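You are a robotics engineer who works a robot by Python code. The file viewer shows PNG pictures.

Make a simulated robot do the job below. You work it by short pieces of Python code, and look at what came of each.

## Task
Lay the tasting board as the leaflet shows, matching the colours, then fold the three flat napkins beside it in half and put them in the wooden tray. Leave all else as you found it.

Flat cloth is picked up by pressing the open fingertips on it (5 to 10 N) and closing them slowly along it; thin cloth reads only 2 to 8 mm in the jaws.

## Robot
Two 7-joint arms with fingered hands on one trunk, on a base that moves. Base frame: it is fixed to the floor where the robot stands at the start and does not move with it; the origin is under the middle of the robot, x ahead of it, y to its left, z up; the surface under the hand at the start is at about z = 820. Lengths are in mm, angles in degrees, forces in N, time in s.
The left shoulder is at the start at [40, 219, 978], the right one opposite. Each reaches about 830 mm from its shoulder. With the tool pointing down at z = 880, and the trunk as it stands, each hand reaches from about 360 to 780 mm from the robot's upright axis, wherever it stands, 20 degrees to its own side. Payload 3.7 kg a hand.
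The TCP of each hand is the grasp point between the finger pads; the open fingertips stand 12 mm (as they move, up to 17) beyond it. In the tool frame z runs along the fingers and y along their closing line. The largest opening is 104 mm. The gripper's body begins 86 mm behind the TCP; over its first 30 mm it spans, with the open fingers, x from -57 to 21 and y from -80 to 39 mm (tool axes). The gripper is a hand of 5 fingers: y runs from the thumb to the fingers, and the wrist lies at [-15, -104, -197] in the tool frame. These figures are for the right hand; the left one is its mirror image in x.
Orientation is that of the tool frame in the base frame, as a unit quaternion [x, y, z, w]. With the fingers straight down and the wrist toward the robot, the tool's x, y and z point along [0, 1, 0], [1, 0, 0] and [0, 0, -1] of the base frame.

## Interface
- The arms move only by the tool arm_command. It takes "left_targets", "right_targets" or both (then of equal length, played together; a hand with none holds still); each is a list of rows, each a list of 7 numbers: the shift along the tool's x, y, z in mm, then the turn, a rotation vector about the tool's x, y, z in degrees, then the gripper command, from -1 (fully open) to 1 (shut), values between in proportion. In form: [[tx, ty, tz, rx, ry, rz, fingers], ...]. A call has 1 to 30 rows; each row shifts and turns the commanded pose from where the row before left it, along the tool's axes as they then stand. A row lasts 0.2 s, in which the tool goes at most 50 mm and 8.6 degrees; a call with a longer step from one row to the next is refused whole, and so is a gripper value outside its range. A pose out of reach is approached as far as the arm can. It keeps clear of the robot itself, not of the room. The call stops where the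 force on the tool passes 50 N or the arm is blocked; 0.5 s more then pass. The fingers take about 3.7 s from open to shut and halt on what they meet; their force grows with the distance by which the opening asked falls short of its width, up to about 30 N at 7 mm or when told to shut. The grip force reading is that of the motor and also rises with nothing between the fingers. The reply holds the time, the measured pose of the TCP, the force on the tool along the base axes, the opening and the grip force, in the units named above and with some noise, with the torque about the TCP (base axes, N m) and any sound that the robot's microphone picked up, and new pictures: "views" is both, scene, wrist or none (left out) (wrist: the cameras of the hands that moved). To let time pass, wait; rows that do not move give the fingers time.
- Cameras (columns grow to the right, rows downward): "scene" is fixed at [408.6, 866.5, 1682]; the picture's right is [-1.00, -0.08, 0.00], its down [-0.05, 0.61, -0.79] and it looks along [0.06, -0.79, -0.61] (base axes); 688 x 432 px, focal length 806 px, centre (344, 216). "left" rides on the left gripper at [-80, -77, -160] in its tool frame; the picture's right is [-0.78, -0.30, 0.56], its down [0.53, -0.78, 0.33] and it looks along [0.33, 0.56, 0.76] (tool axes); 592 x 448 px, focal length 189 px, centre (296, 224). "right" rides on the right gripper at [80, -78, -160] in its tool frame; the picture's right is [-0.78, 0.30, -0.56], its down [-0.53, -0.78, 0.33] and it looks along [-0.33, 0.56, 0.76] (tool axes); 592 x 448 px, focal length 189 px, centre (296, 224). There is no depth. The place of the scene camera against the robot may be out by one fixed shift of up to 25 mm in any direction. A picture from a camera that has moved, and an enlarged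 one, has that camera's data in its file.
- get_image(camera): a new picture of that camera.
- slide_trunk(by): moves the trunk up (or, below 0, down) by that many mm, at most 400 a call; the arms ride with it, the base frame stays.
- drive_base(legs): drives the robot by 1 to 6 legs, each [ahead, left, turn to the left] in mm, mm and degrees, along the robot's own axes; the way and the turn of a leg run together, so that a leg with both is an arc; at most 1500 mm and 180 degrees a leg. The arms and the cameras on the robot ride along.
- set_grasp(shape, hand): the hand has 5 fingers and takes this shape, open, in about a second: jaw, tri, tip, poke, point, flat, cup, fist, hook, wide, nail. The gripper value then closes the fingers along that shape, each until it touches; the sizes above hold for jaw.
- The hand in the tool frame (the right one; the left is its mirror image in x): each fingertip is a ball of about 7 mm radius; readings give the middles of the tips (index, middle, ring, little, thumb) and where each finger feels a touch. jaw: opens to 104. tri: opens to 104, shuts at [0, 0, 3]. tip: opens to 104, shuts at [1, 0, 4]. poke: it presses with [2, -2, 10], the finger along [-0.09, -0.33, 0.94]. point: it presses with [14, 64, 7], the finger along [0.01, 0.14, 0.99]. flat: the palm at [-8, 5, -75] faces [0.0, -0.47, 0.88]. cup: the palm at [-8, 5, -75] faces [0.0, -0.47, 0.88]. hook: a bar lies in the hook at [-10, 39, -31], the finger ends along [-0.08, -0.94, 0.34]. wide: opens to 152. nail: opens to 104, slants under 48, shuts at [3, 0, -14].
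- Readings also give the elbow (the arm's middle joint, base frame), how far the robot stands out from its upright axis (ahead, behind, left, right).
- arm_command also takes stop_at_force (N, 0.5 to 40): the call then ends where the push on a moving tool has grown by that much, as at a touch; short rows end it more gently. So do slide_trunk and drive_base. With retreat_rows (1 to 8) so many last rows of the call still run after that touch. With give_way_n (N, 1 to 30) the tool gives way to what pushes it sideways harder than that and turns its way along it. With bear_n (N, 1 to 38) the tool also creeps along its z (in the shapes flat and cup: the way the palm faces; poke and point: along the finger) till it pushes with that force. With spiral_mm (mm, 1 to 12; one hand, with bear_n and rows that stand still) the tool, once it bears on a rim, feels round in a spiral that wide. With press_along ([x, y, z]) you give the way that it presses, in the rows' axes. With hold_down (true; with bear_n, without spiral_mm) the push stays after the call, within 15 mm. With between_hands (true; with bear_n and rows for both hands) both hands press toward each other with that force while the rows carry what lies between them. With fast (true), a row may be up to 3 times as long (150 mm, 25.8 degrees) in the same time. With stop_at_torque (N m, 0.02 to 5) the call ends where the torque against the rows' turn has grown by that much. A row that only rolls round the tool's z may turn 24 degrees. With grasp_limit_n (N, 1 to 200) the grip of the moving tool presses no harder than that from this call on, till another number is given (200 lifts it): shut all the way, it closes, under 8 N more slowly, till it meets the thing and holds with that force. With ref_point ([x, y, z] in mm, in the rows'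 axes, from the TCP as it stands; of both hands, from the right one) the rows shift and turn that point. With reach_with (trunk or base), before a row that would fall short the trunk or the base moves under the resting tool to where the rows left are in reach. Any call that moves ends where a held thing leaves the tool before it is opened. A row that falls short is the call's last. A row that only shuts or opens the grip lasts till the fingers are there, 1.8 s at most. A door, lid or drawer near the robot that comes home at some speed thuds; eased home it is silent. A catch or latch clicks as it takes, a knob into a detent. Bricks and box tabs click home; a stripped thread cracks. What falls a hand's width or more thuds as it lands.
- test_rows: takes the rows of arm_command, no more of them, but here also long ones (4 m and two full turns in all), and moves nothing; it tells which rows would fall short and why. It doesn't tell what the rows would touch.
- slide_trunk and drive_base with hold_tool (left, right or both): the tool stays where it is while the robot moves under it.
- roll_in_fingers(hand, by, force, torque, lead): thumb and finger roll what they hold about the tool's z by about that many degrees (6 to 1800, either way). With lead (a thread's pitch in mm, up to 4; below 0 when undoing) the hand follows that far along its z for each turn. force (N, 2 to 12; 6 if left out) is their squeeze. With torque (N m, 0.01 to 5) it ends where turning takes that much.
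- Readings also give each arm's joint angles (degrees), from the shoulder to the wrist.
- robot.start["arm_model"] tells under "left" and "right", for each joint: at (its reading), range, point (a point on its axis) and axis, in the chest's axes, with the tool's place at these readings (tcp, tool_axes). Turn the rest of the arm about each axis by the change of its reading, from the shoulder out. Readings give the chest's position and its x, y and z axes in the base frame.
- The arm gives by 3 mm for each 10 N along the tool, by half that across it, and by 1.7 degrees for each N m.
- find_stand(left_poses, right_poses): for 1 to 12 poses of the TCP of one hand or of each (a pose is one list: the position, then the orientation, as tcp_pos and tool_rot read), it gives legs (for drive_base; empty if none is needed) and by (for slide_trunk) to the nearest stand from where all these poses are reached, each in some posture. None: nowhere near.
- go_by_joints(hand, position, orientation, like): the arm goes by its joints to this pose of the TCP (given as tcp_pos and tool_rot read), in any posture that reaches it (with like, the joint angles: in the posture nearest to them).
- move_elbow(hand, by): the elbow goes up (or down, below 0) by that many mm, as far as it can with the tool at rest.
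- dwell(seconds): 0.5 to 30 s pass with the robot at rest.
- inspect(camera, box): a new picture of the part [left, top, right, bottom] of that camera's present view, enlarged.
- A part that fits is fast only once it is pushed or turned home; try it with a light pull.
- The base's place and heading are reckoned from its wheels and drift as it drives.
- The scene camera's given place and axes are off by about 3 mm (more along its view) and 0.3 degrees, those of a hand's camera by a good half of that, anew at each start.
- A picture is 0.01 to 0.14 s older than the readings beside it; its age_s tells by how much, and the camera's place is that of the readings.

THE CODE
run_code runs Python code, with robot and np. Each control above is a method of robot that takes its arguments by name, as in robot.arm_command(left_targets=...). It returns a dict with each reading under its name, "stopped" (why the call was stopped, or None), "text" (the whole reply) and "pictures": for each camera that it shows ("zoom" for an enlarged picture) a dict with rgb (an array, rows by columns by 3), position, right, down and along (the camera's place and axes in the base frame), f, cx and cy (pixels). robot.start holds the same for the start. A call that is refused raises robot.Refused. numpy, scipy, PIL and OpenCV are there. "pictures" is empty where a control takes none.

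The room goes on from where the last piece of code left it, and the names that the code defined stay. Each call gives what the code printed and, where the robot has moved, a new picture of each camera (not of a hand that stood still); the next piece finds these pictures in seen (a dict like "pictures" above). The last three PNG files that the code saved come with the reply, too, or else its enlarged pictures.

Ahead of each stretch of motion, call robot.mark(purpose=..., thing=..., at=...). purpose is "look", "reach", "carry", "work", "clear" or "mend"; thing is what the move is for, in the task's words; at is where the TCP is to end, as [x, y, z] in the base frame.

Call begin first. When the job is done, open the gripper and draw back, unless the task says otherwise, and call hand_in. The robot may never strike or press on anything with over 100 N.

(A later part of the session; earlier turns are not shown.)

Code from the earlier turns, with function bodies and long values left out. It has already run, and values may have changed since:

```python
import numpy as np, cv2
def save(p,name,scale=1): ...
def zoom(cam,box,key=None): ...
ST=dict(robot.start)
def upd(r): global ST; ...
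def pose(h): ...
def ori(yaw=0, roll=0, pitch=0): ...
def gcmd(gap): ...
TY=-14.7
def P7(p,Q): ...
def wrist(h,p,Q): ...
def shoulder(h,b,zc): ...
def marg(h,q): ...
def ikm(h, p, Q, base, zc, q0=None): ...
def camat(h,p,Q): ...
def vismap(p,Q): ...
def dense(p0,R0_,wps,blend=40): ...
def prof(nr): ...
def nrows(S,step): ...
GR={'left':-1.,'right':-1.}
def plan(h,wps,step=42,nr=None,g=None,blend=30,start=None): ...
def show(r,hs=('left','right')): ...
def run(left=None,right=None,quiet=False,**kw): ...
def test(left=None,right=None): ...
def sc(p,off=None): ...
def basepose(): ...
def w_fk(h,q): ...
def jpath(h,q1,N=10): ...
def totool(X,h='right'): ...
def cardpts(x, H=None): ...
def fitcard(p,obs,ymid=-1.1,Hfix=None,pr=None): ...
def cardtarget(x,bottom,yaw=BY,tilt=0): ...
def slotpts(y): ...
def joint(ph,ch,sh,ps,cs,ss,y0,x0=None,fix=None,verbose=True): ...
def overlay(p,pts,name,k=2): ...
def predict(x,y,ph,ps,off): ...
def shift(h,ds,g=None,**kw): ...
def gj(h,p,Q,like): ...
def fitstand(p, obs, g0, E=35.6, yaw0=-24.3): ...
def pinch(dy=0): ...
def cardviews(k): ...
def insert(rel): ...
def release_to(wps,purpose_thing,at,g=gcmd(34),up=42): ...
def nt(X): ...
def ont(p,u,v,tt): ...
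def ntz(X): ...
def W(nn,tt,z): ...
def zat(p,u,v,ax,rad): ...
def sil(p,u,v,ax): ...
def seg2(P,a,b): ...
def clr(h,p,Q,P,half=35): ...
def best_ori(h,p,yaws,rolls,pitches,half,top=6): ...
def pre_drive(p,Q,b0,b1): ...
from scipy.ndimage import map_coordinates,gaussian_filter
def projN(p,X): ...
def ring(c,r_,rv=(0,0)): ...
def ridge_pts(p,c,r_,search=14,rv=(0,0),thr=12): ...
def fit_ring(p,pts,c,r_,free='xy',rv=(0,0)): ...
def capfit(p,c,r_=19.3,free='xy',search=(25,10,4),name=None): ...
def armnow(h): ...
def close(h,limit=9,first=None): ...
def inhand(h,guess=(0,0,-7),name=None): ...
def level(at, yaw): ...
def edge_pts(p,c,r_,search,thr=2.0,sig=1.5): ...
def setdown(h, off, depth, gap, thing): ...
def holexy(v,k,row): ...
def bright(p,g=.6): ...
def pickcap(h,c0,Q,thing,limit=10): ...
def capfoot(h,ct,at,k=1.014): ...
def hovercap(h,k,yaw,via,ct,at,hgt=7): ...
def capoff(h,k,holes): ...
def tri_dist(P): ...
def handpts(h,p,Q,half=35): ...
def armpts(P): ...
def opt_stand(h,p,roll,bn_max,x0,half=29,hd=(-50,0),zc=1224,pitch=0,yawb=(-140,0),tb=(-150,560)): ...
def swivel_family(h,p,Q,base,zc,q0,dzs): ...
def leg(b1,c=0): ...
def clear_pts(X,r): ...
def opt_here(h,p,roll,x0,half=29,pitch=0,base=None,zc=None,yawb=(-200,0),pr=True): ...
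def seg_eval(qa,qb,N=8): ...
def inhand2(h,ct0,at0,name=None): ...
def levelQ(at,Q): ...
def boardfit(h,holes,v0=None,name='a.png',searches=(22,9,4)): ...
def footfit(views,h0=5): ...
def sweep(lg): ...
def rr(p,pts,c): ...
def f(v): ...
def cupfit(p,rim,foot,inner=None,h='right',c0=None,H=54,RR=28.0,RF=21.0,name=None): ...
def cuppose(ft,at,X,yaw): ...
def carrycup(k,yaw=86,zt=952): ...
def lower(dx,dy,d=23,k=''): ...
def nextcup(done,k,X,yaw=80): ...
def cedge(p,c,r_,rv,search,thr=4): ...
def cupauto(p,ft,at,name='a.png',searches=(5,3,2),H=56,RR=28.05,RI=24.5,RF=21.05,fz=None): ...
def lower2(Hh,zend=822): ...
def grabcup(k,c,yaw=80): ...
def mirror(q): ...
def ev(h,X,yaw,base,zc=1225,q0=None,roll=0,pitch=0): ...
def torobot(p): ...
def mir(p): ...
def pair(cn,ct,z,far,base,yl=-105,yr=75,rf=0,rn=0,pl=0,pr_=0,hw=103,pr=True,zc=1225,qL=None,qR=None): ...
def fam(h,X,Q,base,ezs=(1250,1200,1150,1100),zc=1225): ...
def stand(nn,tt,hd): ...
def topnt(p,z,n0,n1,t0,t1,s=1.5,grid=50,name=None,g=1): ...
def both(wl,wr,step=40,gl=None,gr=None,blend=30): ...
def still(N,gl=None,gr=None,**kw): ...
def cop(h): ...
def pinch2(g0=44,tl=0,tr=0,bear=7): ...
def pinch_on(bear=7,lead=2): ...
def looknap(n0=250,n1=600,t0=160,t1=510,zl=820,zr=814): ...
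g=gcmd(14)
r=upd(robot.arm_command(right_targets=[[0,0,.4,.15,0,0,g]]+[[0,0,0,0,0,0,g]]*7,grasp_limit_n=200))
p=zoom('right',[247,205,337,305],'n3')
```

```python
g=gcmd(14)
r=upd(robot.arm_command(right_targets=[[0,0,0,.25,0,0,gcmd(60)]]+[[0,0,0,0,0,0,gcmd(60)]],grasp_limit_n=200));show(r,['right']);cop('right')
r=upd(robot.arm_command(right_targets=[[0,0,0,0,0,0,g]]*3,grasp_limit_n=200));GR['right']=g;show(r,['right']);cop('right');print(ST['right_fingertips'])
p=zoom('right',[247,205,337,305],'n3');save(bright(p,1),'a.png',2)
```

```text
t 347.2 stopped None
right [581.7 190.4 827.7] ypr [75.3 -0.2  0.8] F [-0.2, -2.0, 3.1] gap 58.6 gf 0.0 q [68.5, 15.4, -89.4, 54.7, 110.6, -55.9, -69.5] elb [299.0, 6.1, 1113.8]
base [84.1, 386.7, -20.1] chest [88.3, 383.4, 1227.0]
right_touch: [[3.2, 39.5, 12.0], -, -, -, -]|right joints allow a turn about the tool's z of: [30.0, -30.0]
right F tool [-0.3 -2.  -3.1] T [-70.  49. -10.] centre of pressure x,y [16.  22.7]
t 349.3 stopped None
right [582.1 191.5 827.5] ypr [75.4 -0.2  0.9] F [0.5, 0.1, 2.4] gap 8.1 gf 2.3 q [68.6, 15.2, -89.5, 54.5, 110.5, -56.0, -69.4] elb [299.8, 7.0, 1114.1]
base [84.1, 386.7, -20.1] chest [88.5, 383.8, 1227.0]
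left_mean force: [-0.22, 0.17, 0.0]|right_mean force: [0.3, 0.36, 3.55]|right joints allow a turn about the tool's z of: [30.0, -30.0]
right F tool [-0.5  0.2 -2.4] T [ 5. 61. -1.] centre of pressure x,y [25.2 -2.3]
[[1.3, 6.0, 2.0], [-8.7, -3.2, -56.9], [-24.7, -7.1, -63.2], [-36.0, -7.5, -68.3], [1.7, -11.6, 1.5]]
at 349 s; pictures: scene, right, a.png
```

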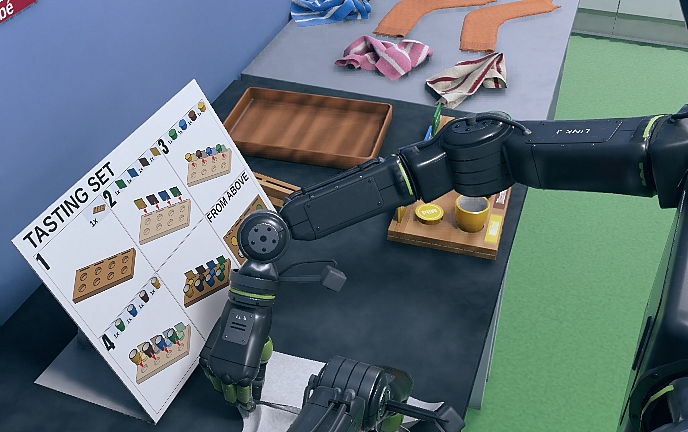

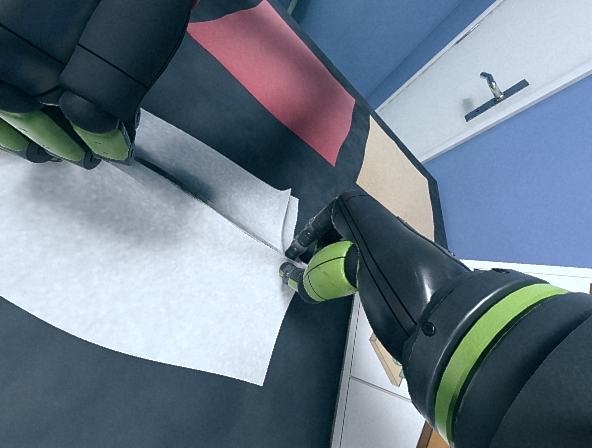

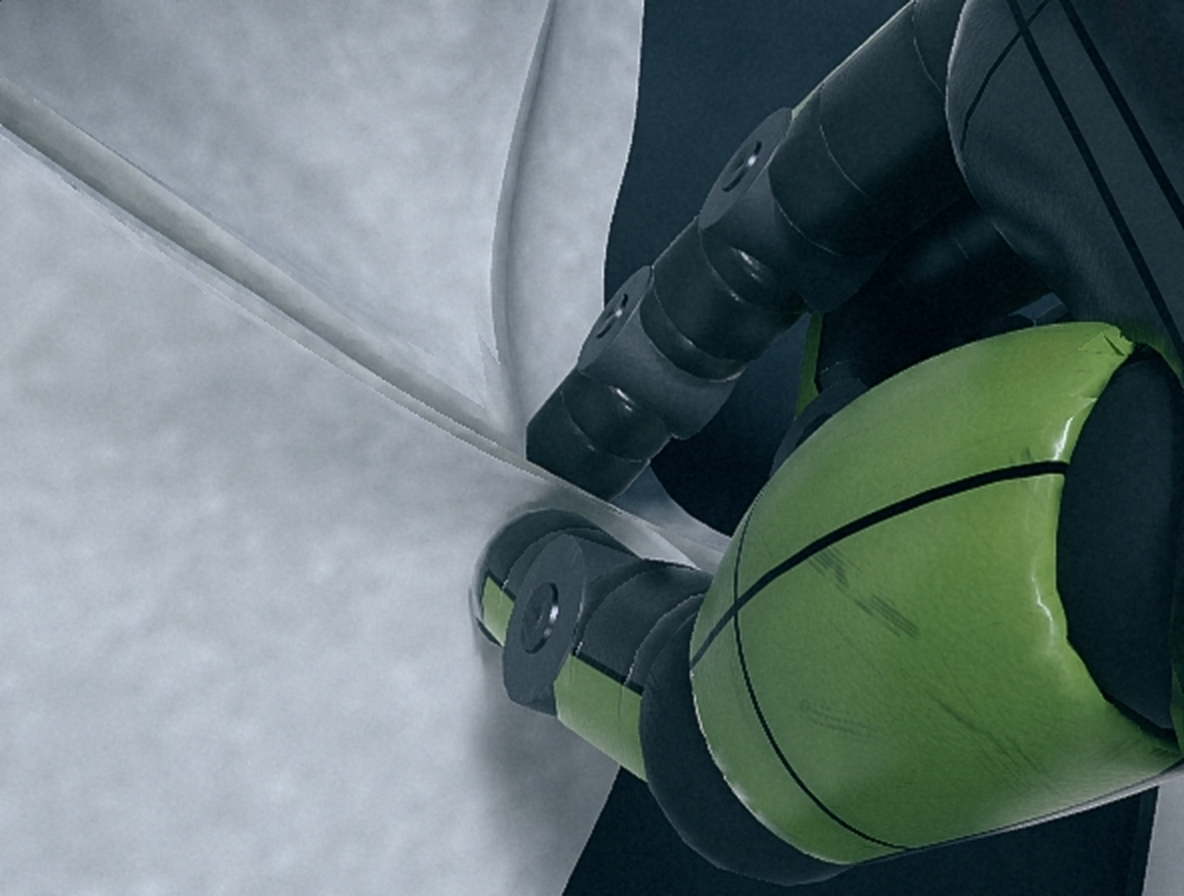

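```python
r=upd(robot.arm_command(right_targets=[[0,0,0,0,0,0,1]]*2,grasp_limit_n=8));GR['right']=1.;show(r,['right']);print(ST['right_fingertips'])
pl_,Rl=pose('left');pr_,Rr_=pose('right')
robot.mark(purpose='work',thing='white napkin',at=[float(x) for x in pr_+[0,0,30]])
r=run(left=[(pl_+[0,0,z],Rl,1) for z in (3,9,18,30)],right=[(pr_+[0,0,z],Rr_,1) for z in (3,9,18,30)])
print(ST['left_fingertips'],ST['right_fingertips']);looknap()
```

```text
t 350.8 stopped None
right [581.9 191.4 827.7] ypr [75.4 -0.2  1. ] F [-0.1, 0.1, 4.0] gap 3.2 gf 8.1 q [68.6, 15.2, -89.5, 54.6, 110.5, -56.0, -69.3] elb [299.8, 7.0, 1114.1]
base [84.1, 386.7, -20.1] chest [88.3, 383.8, 1227.0]
left_mean force: [-0.33, 0.1, 0.01]|right_mean force: [0.28, -0.12, 3.84]|right joints allow a turn about the tool's z of: [30.0, -30.0]
[[1.6, 3.8, 2.4], [-8.2, -2.6, -57.9], [-24.3, -6.0, -63.7], [-35.4, -6.0, -69.2], [0.2, -11.2, 3.4]]
t 352.0 stopped None
left [400.  230.7 861.8] ypr [-104.6    0.1   -0.7] F [-0.6, -0.1, -0.6] gap 15.9 gf 7.8 q [72.3, 27.9, -102.6, 110.0, 65.6, -38.8, 2.7] elb [500.0, 607.9, 1136.0]
right [581.4 191.5 856.1] ypr [75.3 -0.2  1. ] F [0.1, 0.3, 0.0] gap 3.2 gf 8.0 q [71.1, 17.3, -88.9, 59.3, 109.6, -57.3, -65.2] elb [297.8, -5.1, 1128.1]
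base [84.1, 386.7, -20.1] chest [88.6, 383.6, 1227.0]
left joints allow a turn about the tool's z of: [180.0, -100.0]|right joints allow a turn about the tool's z of: [30.0, -30.0]
[[-1.6, 10.7, 2.0], [8.7, -1.9, -59.0], [24.5, -3.9, -64.8], [37.2, -5.0, -71.0], [0.2, -6.7, 0.6]] [[1.6, 3.8, 2.4], [-7.9, -2.0, -58.9], [-24.6, -4.4, -65.0], [-36.9, -5.1, -69.9], [0.2, -11.2, 3.4]]
at 352 s; pictures: scene, right, left, a.png, b.png
```

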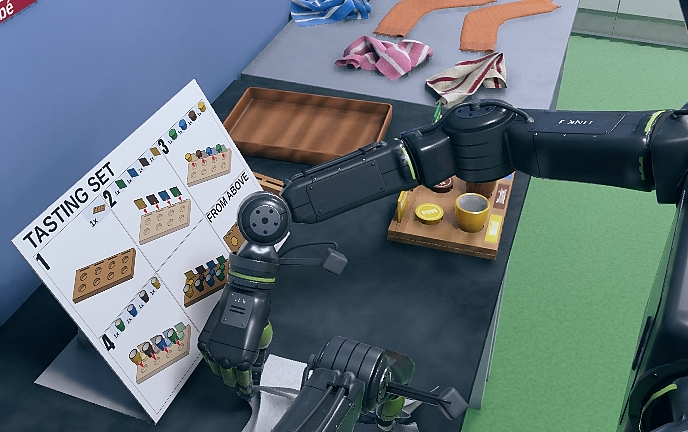

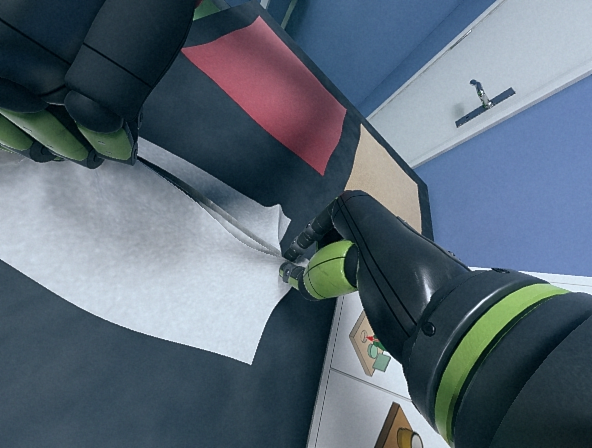

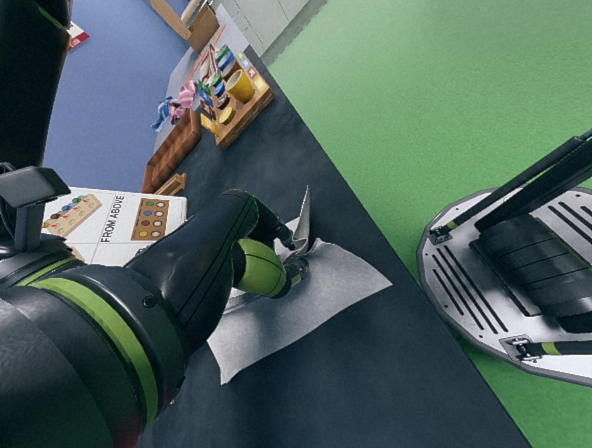

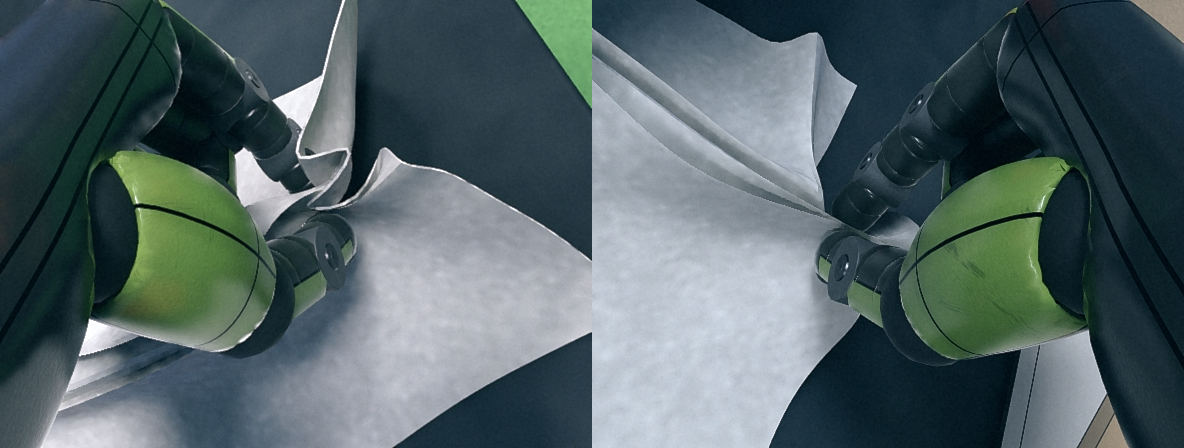

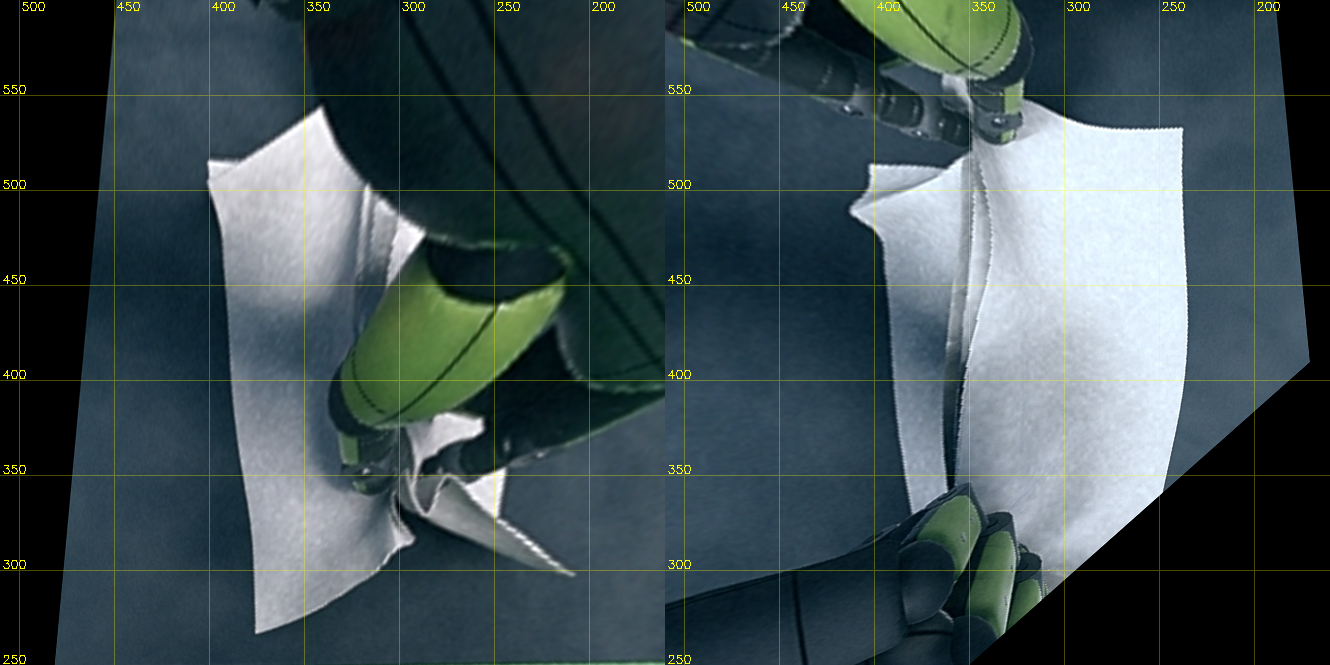

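```python
pl_,Rl=pose('left');pr_,Rr_=pose('right')
robot.mark(purpose='mend',thing='white napkin',at=[float(x) for x in pr_+[0,0,-22]])
r=run(left=[(pl_+[0,0,-z],Rl,1) for z in (8,17,23)],right=[(pr_+[0,0,-z],Rr_,1) for z in (8,17,23)],quiet=True)
g=gcmd(45);r=still(1,[g],[g])
pl_,Rl=pose('left');pr_,Rr_=pose('right')
r=run(left=[(pl_+[0,0,z],Rl,g) for z in (12,28,36)],right=[(pr_+[0,0,z],Rr_,g) for z in (12,28,36)])
looknap()
```

```text
t 354.3 stopped None
left [399.8 231.1 838.5] ypr [-104.6   -0.    -0.6] F [-0.4, -0.2, -0.3] gap 43.8 gf 0.0 q [69.7, 27.3, -103.6, 107.4, 63.8, -36.9, 1.5] elb [494.9, 606.0, 1121.9]
right [582.  191.6 833.4] ypr [75.4 -0.2  1. ] F [-0.1, 0.1, 0.6] gap 44.1 gf 0.0 q [68.6, 15.7, -88.3, 55.6, 109.3, -56.7, -68.2] elb [298.9, 5.1, 1115.0]
base [84.1, 386.7, -20.1] chest [88.8, 383.6, 1227.0]
left_mean force: [-0.45, -0.26, -0.31]|right_mean force: [0.05, 0.0, 0.43]|left joints allow a turn about the tool's z of: [180.0, -110.0]|right joints allow a turn about the tool's z of: [30.0, -30.0]
t 355.4 stopped None
left [400.  231.6 874.6] ypr [-104.6    0.1   -0.7] F [-0.7, 0.0, -0.5] gap 44.1 gf 0.0 q [73.3, 28.4, -101.5, 111.4, 66.6, -40.2, 3.1] elb [501.0, 609.9, 1140.9]
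right [582.  191.8 869.5] ypr [75.3 -0.2  0.9] F [0.3, -0.3, 0.3] gap 44.4 gf 0.1 q [72.9, 18.0, -89.8, 60.9, 110.6, -57.5, -64.0] elb [298.9, -9.1, 1137.0]
base [84.1, 386.7, -20.1] chest [88.9, 383.6, 1226.9]
left joints allow a turn about the tool's z of: [180.0, -100.0]|right joints allow a turn about the tool's z of: [30.0, -30.0]
at 355 s; pictures: scene, right, left, a.png, b.png
```

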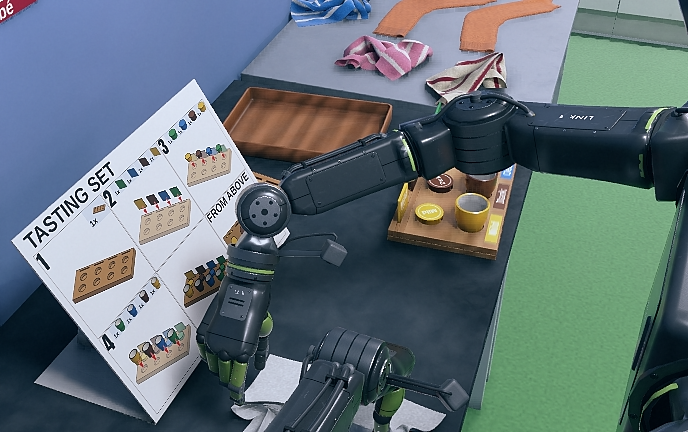

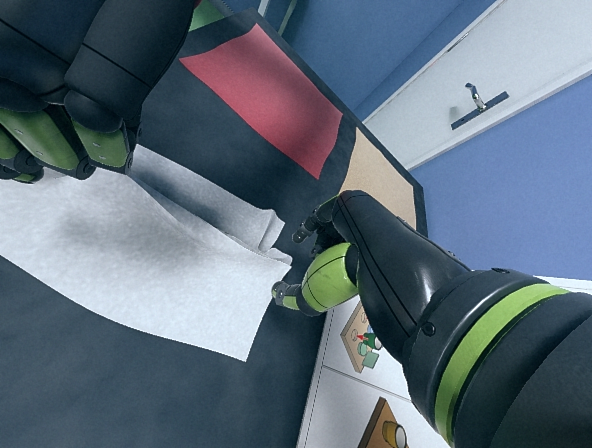

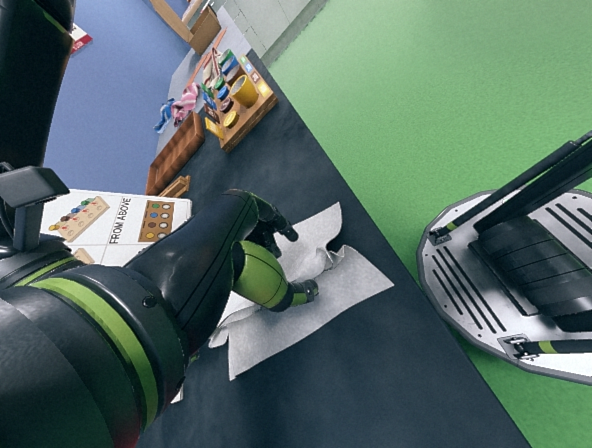

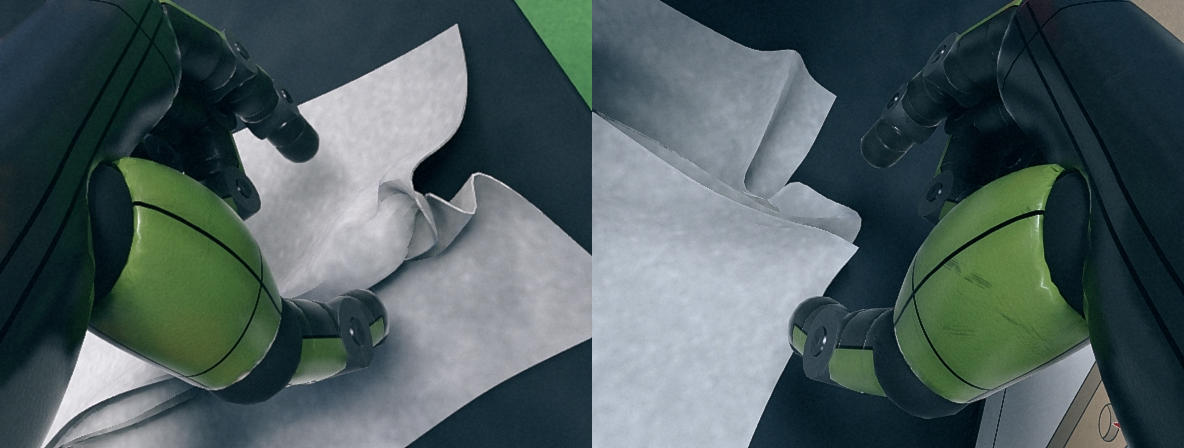

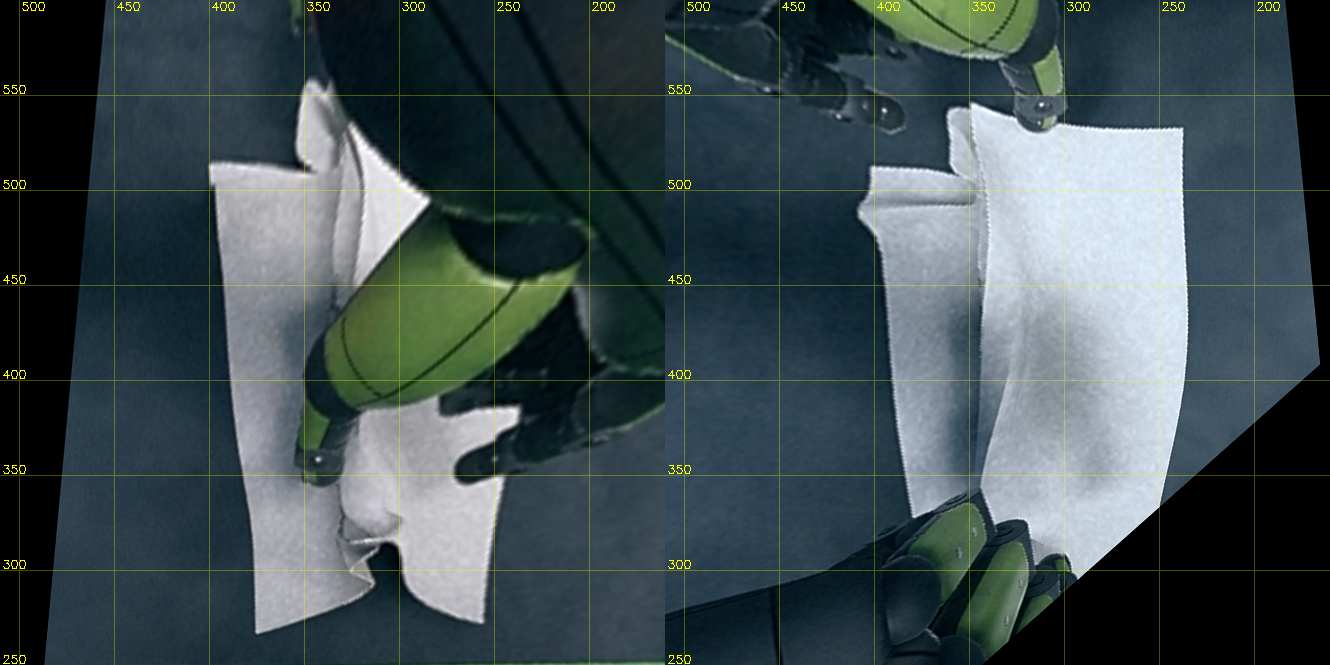

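```python
def tipto(h,f,X,Q):
    off=np.array(ST[h+'_fingertips'][0 if f=='index' else 4]);return np.array(X)-Q.apply(off)
ZT={'left':833.4-4,'right':827.5-4}   # height of a tip's middle when it stands on the table
def stroke(f,aL,bL,aR,bR,pit=3,hov=14):
    s=1 if f=='index' else -1;Ql=ori(TY-90,0,-.6+s*pit);Qr=ori(TY+90,0,.7+s*pit)
    P=lambda h,a,dz,Q:tipto(h,f,W(a[0],a[1],ZT[h]+dz+(0 if f=='index' else 0.5)),Q)
    sL,sR=both([(P('left',aL,hov+16,Ql),Ql),(P('left',aL,4,Ql),Ql)],[(P('right',aR,hov+16,Qr),Qr),(P('right',aR,4,Qr),Qr)],step=30,blend=12)
    r=test(left=sL,right=sR);assert 'every row' in r['text']
    r=run(left=sL,right=sR,quiet=True)
    r=still(4,bear_n=4)
    N=max(4,int(max(np.linalg.norm(np.subtract(bL,aL)),np.linalg.norm(np.subtract(bR,aR)))/11)+1);rows={}
    for h,a,b_ in(('left',aL,bL),('right',aR,bR)):
        d=pose(h)[1].inv().apply(W(b_[0]-a[0],b_[1]-a[1],0))/N;rows[h+'_targets']=[[*map(float,d),0,0,0,GR[h]]]*N
    r=upd(robot.arm_command(**rows,bear_n=4));show(r);return r
robot.mark(purpose='mend',thing='white napkin',at=[float(x) for x in W(523,188,828)])
r=stroke('index',(295,358),(305,442),(513,257),(523,217))
looknap()
```

```text
TEST every row is in reach
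left fingertips at the last pose, as now bent (base frame): [[377.0, 271.0, 833.0], [394.0, 298.0, 886.0], [410.0, 297.0, 895.0], [422.0, 294.0, 901.0], [392.0, 329.0, 837.0]]
right fingertips at the last pose, as now bent (base frame): [[562.0, 118.0, 827.0], [562.0, 89.0, 880.0], [578.0, 81.0, 888.0], [588.0, 78.0, 895.0], [546.0, 61.0, 832.0]]
t 357.8 stopped None
left [383.8 298.  835.3] ypr [-104.6    0.1    2.2] F [-0.2, -0.1, 4.5] gap 44.1 gf 0.0 q [69.3, 36.9, -106.4, 118.1, 57.7, -39.1, 4.7] elb [488.1, 658.9, 1129.1]
right [554.1  91.  829.7] ypr [75.5  0.2  3.8] F [-0.2, 0.6, 3.7] gap 44.7 gf 0.0 q [69.0, 25.8, -88.4, 56.4, 111.9, -61.6, -76.5] elb [267.1, -41.0, 1123.0]
base [84.1, 386.7, -20.1] chest [87.5, 384.0, 1227.0]
left_mean force: [-0.63, -0.14, 1.2]|right_mean force: [-0.02, 0.1, 1.14]|left joints allow a turn about the tool's z of: [190.0, -100.0]|right joints allow a turn about the tool's z of: [40.0, -30.0]
t 359.9 stopped None
left [415.1 376.7 834.9] ypr [-104.5   -0.     2.1] F [-1.4, -2.5, 3.8] gap 45.5 gf 0.2 q [72.8, 51.9, -110.8, 120.9, 69.5, -33.0, -13.4] elb [465.0, 734.1, 1157.9]
right [553.2  49.9 829.1] ypr [75.5  0.3  3.7] F [0.1, 2.3, 4.0] gap 45.2 gf 0.2 q [68.5, 26.6, -85.8, 49.8, 113.3, -66.0, -83.4] elb [263.0, -44.1, 1121.1]
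base [84.1, 386.7, -20.1] chest [87.6, 384.2, 1226.9]
left joints allow a turn about the tool's z of: [210.0, -110.0]|right joints allow a turn about the tool's z of: [40.0, -20.0]
at 360 s; pictures: scene, right, left, a.png, b.png
```

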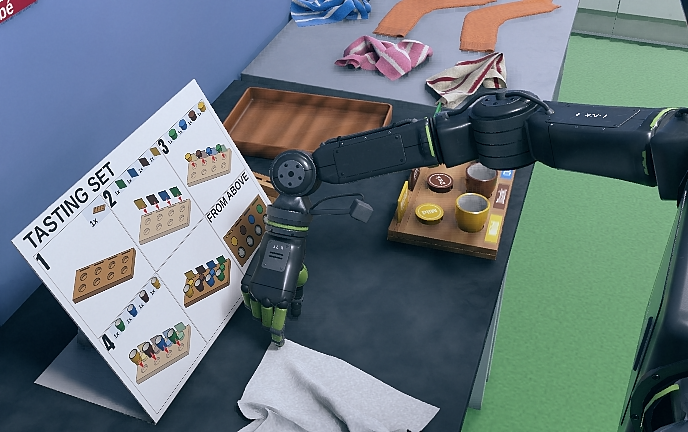

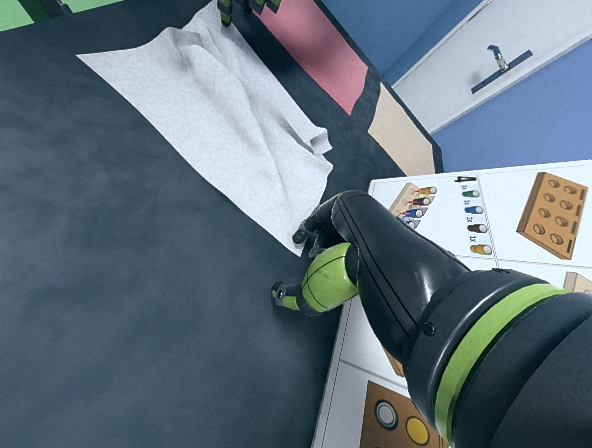

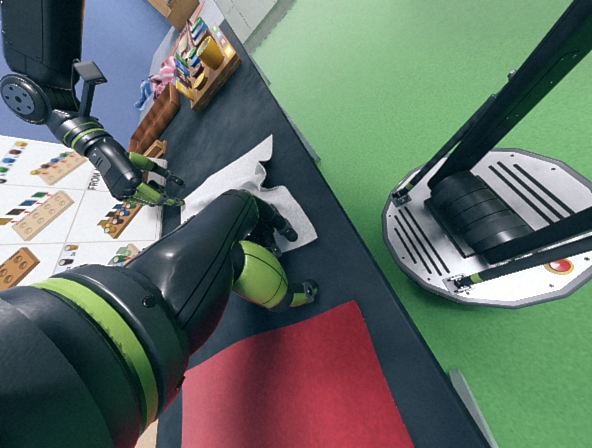

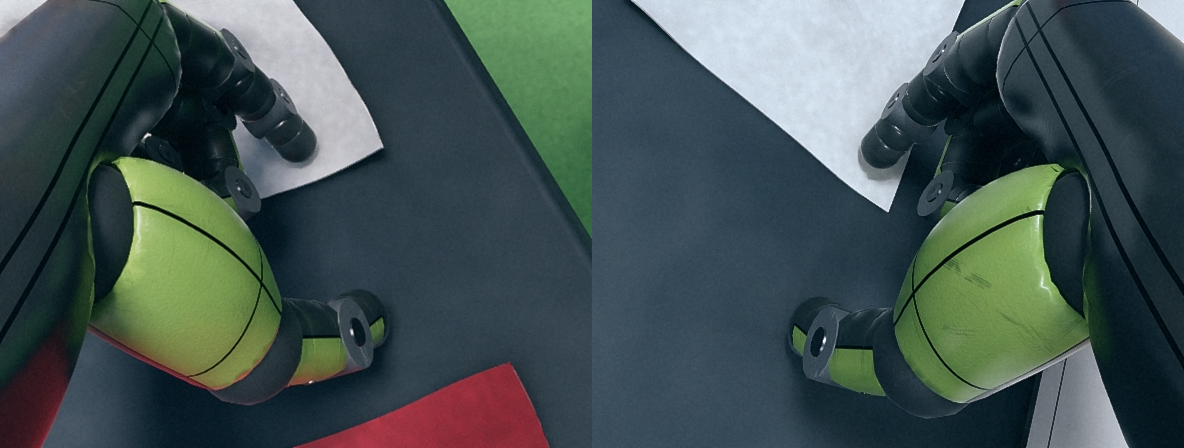

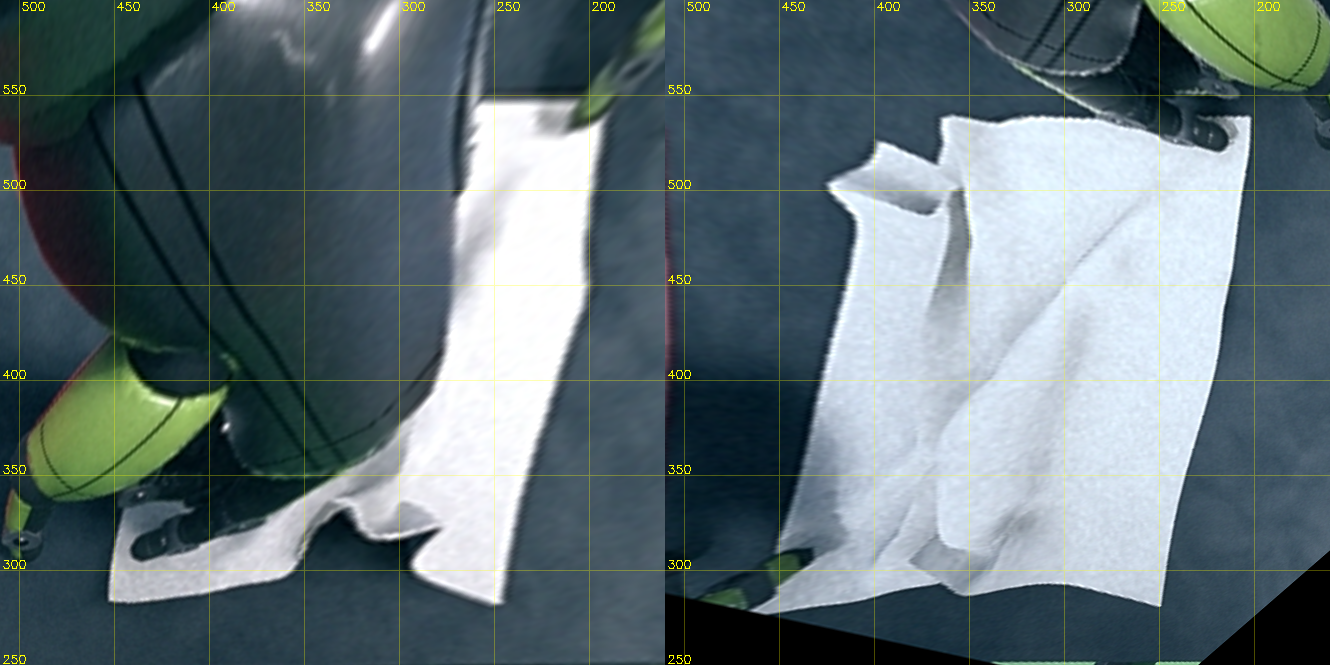

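```python
def stroke(f,aL,bL,aR,bR,pit=3,hov=14):
    s=1 if f=='index' else -1;Ql=ori(TY-90,0,-.6+s*pit);Qr=ori(TY+90,0,.7+s*pit)
    P=lambda h,a,dz,Q:tipto(h,f,W(a[0],a[1],ZT[h]+dz+(0 if f=='index' else 0.5)),Q)
    up=lambda h:(np.r_[pose(h)[0][:2],max(pose(h)[0][2],ZT[h]+40)],pose(h)[1])
    sL,sR=both([up('left'),(P('left',aL,hov+22,Ql),Ql),(P('left',aL,4,Ql),Ql)],[up('right'),(P('right',aR,hov+22,Qr),Qr),(P('right',aR,4,Qr),Qr)],step=30,blend=12)
    r=test(left=sL,right=sR);assert 'every row' in r['text']
    r=run(left=sL,right=sR,quiet=True);assert not r['stopped'],r['stopped']
    r=still(4,bear_n=4)
    N=max(4,int(max(np.linalg.norm(np.subtract(bL,aL)),np.linalg.norm(np.subtract(bR,aR)))/11)+1);rows={}
    for h,a,b_ in(('left',aL,bL),('right',aR,bR)):
        d=pose(h)[1].inv().apply(W(b_[0]-a[0],b_[1]-a[1],0))/N;rows[h+'_targets']=[[*map(float,d),0,0,0,GR[h]]]*N
    r=upd(robot.arm_command(**rows,bear_n=4));show(r);return r
robot.mark(purpose='mend',thing='white napkin',at=[float(x) for x in W(533,480,828)])
r=stroke('thumb',(302,266),(301,216),(514,388),(533,451))
looknap();armnow('right');armnow('left')
```

```text
TEST every row is in reach
left fingertips at the last pose, as now bent (base frame): [[344.0, 124.0, 834.0], [362.0, 156.0, 883.0], [379.0, 155.0, 892.0], [391.0, 154.0, 898.0], [360.0, 182.0, 831.0]]
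right fingertips at the last pose, as now bent (base frame): [[611.0, 302.0, 827.0], [610.0, 267.0, 876.0], [625.0, 259.0, 884.0], [635.0, 255.0, 891.0], [596.0, 244.0, 825.0]]
t 364.0 stopped None
left [351.8 151.9 835.1] ypr [-105.1    0.3   -3. ] F [-0.5, 0.6, 4.1] gap 44.9 gf 0.1 q [66.0, 13.0, -101.9, 99.8, 55.9, -38.6, 10.9] elb [483.0, 530.0, 1097.0]
right [603.8 273.8 828.8] ypr [75.2 -0.2 -1.9] F [-0.6, -0.2, 5.0] gap 45.8 gf 0.0 q [66.9, 4.1, -87.0, 46.9, 108.4, -54.1, -66.9] elb [322.9, 63.0, 1105.0]
base [84.1, 386.7, -20.1] chest [87.8, 383.8, 1228.0]
left_mean force: [-0.47, 0.4, 3.35]|right_mean force: [-0.11, -0.36, 3.29]|left joints allow a turn about the tool's z of: [50.0, -110.0]|right joints allow a turn about the tool's z of: [20.0, -20.0]
t 365.7 stopped None
left [338.4 104.2 835.1] ypr [-105.1    0.3   -2.9] F [-0.3, 1.7, 2.1] gap 44.4 gf 0.0 q [65.3, 4.1, -100.7, 91.2, 57.6, -39.6, 10.3] elb [468.0, 483.0, 1092.3]
right [638.5 330.5 829.2] ypr [75.2 -0.1 -1.7] F [-0.6, -1.1, 3.1] gap 44.7 gf 0.0 q [67.7, -17.9, -81.4, 12.2, 110.5, -59.8, -80.5] elb [347.0, 182.1, 1118.9]
base [84.1, 386.7, -20.1] chest [88.4, 384.5, 1228.1]
left joints allow a turn about the tool's z of: [0.0, -90.0]|right joints allow a turn about the tool's z of: [30.0, 0.0]
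clear: hand leaf 98 strut 137 wall 343 | arm leaf 111 strut 126 wall 333 elbow ntz [ 292.  266. 1119.]
clear: hand leaf 267 strut 289 wall 575 | arm leaf 315 strut 317 wall 538 elbow ntz [ 333.  588. 1091.]
at 366 s; pictures: scene, right, left, a.png, b.png
```

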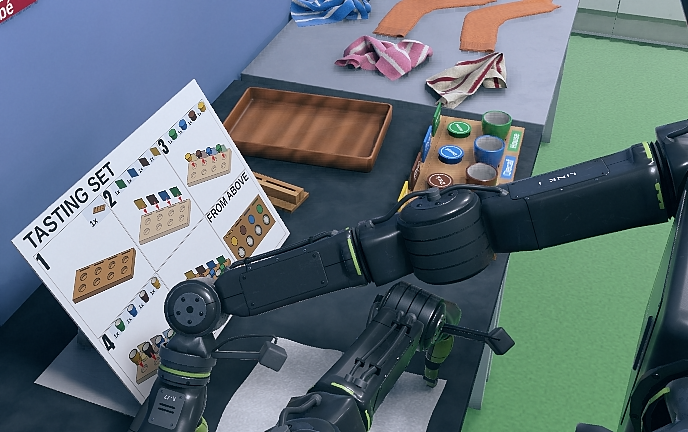

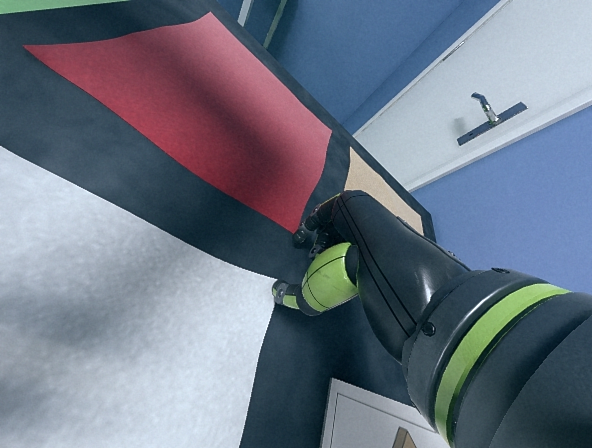

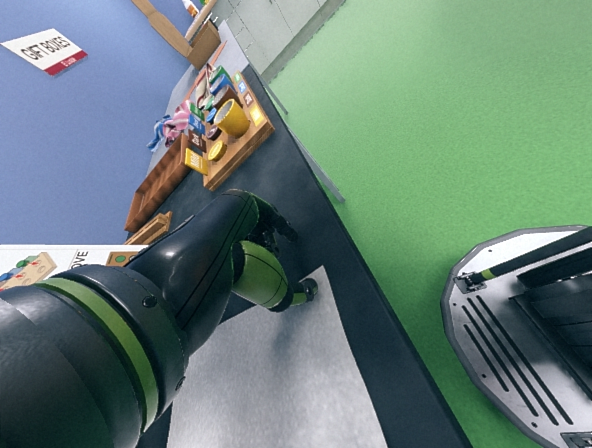

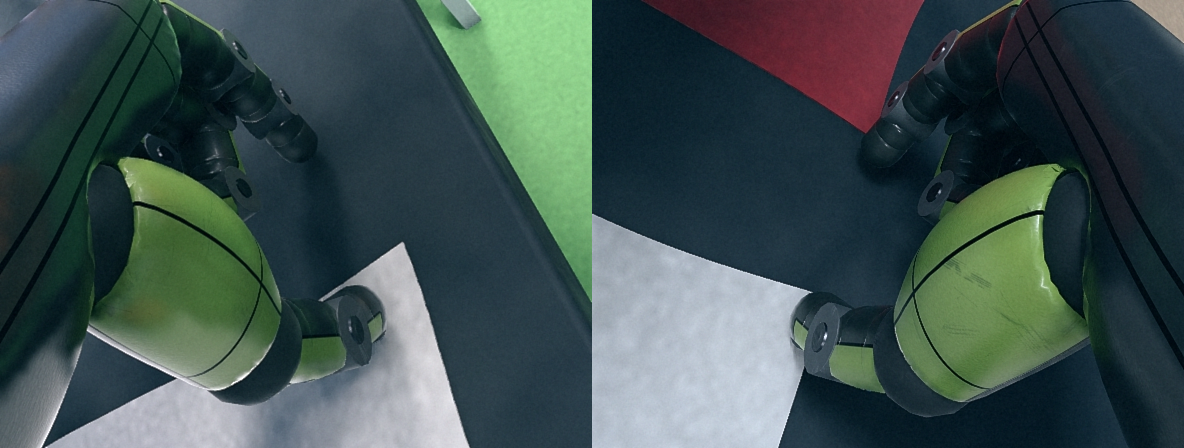

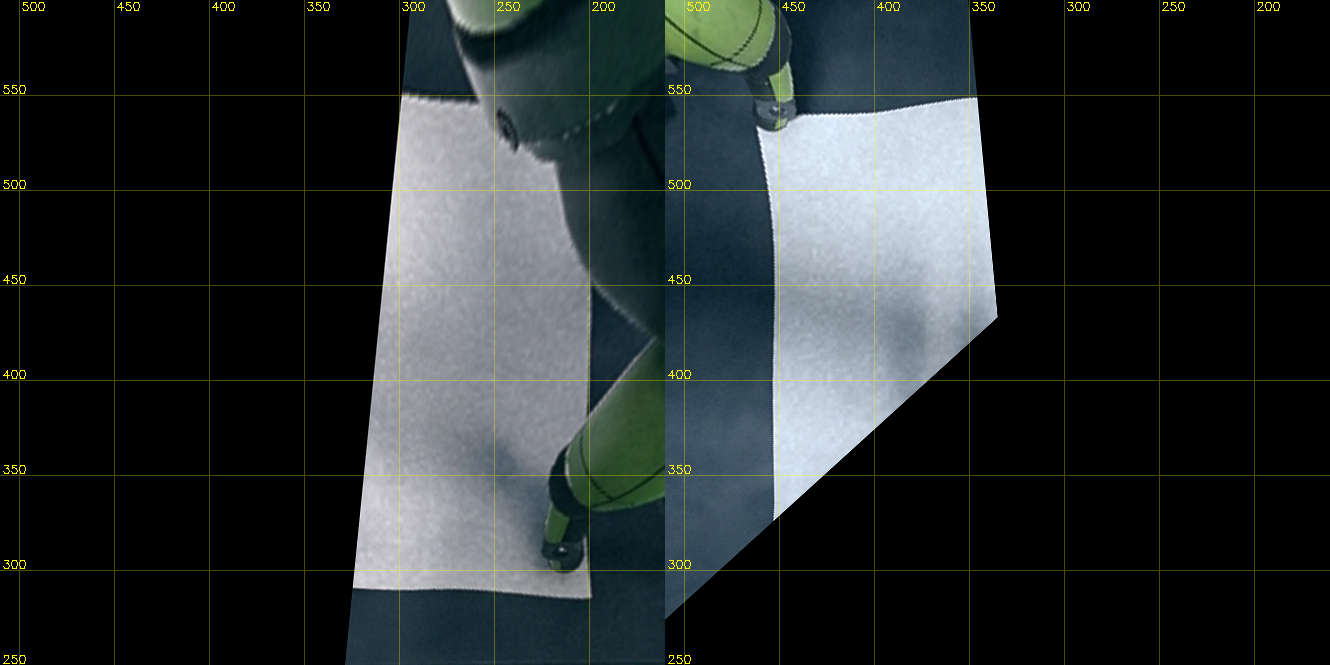

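```python
QL=ori(TY-90,0,-.6);QR=ori(TY+90,0,.7);g=gcmd(50)
robot.mark(purpose='reach',thing='white napkin',at=[float(x) for x in W(518,328,828)])
up=lambda h,z:(np.r_[pose(h)[0][:2],z],pose(h)[1])
sL,sR=both([up('left',862),(W(318,327,858),QL)],[up('right',856),(W(517,328,852),QR)],step=28,gl=g,gr=g,blend=12)
r=test(left=sL,right=sR);assert 'every row' in r['text']
r=run(left=sL,right=sR)
def edges(p,z,nn,t0,t1,dark=None):
    # edges of a bright/coloured napkin along the line n=nn
    ts=np.arange(t0,t1,.5);X=np.array([W(nn,tt,z) for tt in ts]);U=projN(p,X)
    im=p['rgb'].astype(float);v=np.stack([map_coordinates(im[...,i],[U[:,1]-.5,U[:,0]-.5],order=1,mode='nearest') for i in range(3)],1)
    return ts,v[:,0]
looknap()
```

```text
TEST every row is in reach
left fingertips at the last pose, as now bent (base frame): [[383.0, 208.0, 852.0], [401.0, 238.0, 902.0], [417.0, 237.0, 911.0], [429.0, 235.0, 917.0], [398.0, 265.0, 852.0]]
right fingertips at the last pose, as now bent (base frame): [[589.0, 213.0, 846.0], [589.0, 181.0, 897.0], [604.0, 173.0, 905.0], [615.0, 169.0, 912.0], [574.0, 156.0, 847.0]]
t 367.8 stopped None
left [390.7 235.4 856. ] ypr [-104.9    0.    -1. ] F [-0.6, -0.1, -0.5] gap 49.9 gf 0.0 q [70.4, 28.5, -102.4, 111.2, 62.9, -38.9, 3.8] elb [497.0, 613.0, 1128.0]
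right [582.1 185.4 850.5] ypr [75.1 -0.3  0.2] F [0.2, 0.1, 0.1] gap 49.0 gf 0.1 q [68.3, 17.5, -84.5, 58.0, 106.9, -58.8, -66.7] elb [292.9, -4.2, 1115.9]
base [84.1, 386.7, -20.1] chest [88.9, 383.7, 1228.0]
left joints allow a turn about the tool's z of: [180.0, -100.0]|right joints allow a turn about the tool's z of: [30.0, -30.0]
at 368 s; pictures: scene, right, left, a.png, b.png
```

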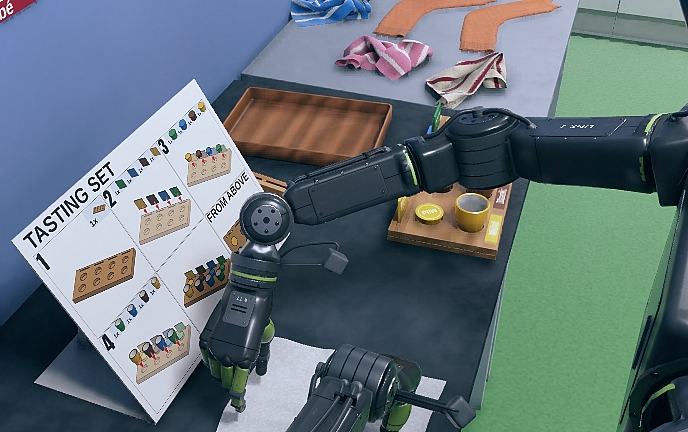

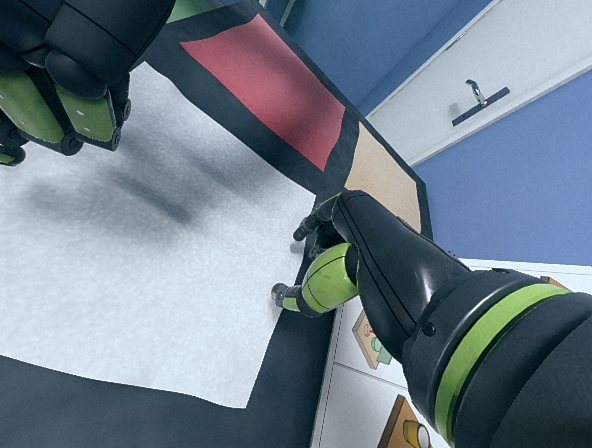

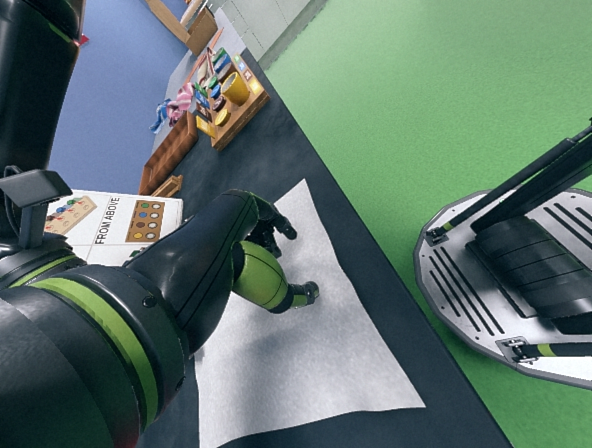

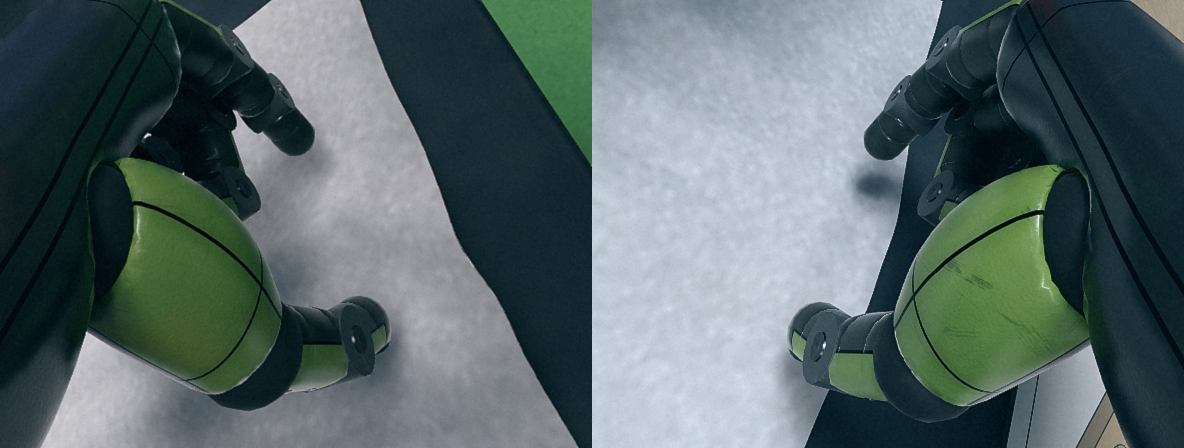

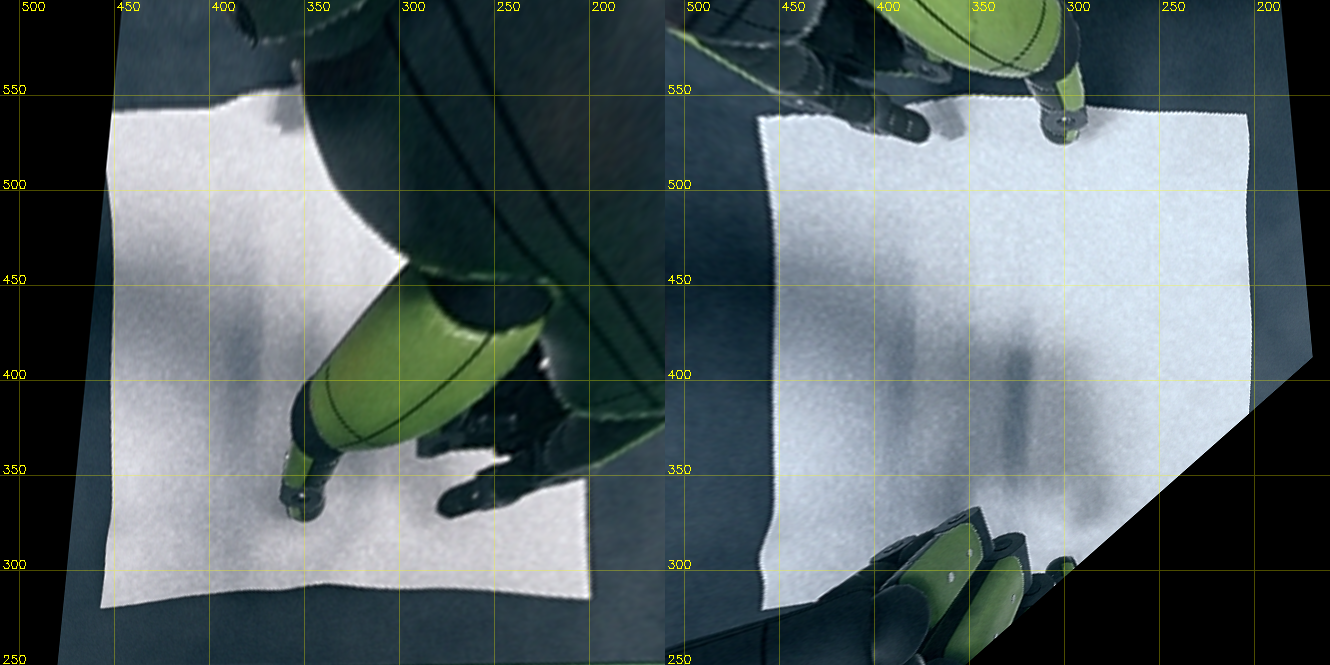

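```python
def press2(pL,pR,gap=50,bear=7,limit=11):
    g=gcmd(gap+1)
    zl,zr=ZT['left']+4,ZT['right']+4
    sL,sR=both([(W(*pL,zl+5),QL)],[(W(*pR,zr+5),QR)],step=12,gl=g,gr=g)
    r=run(left=sL,right=sR,quiet=True,grasp_limit_n=limit)
    r=still(6,bear_n=bear);cop('left');cop('right');print(ntz(pose('left')[0]),ntz(pose('right')[0]));return r
r=press2((316,327.5),(521,331))
```

```text
t 370.4 stopped None
left [388.6 236.7 833.4] ypr [-104.4   -0.2   -0.4] F [0.2, 0.8, 7.0] gap 51.3 gf 0.0 q [67.8, 27.6, -103.3, 108.6, 60.9, -37.8, 3.5] elb [491.8, 610.1, 1115.3]
right [587.8 188.7 827.3] ypr [75.7  0.1  0.5] F [-2.3, -1.0, 8.4] gap 50.2 gf 0.1 q [66.2, 13.2, -83.5, 49.9, 107.1, -59.8, -71.7] elb [301.1, 18.1, 1104.1]
base [84.1, 386.7, -20.1] chest [87.0, 384.1, 1228.1]
left_mean force: [-0.25, 0.44, 4.87]|right_mean force: [-1.0, -0.45, 5.24]|right_touch: [[2.4, 33.1, 11.5], -, -, -, -]|left joints allow a turn about the tool's z of: [180.0, -110.0]|right joints allow a turn about the tool's z of: [30.0, -20.0]
left F tool [-0.  -0.8 -7. ] T [ 158.   94. -100.] centre of pressure x,y [ 13.5 -22.5]
right F tool [ 2.  -1.6 -8.4] T [-63.  36. -60.] centre of pressure x,y [4.3 7.5]
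[315.8 327.6 833.4] [520.7 331.7 827.3]
at 370 s; pictures: scene, right, left
```

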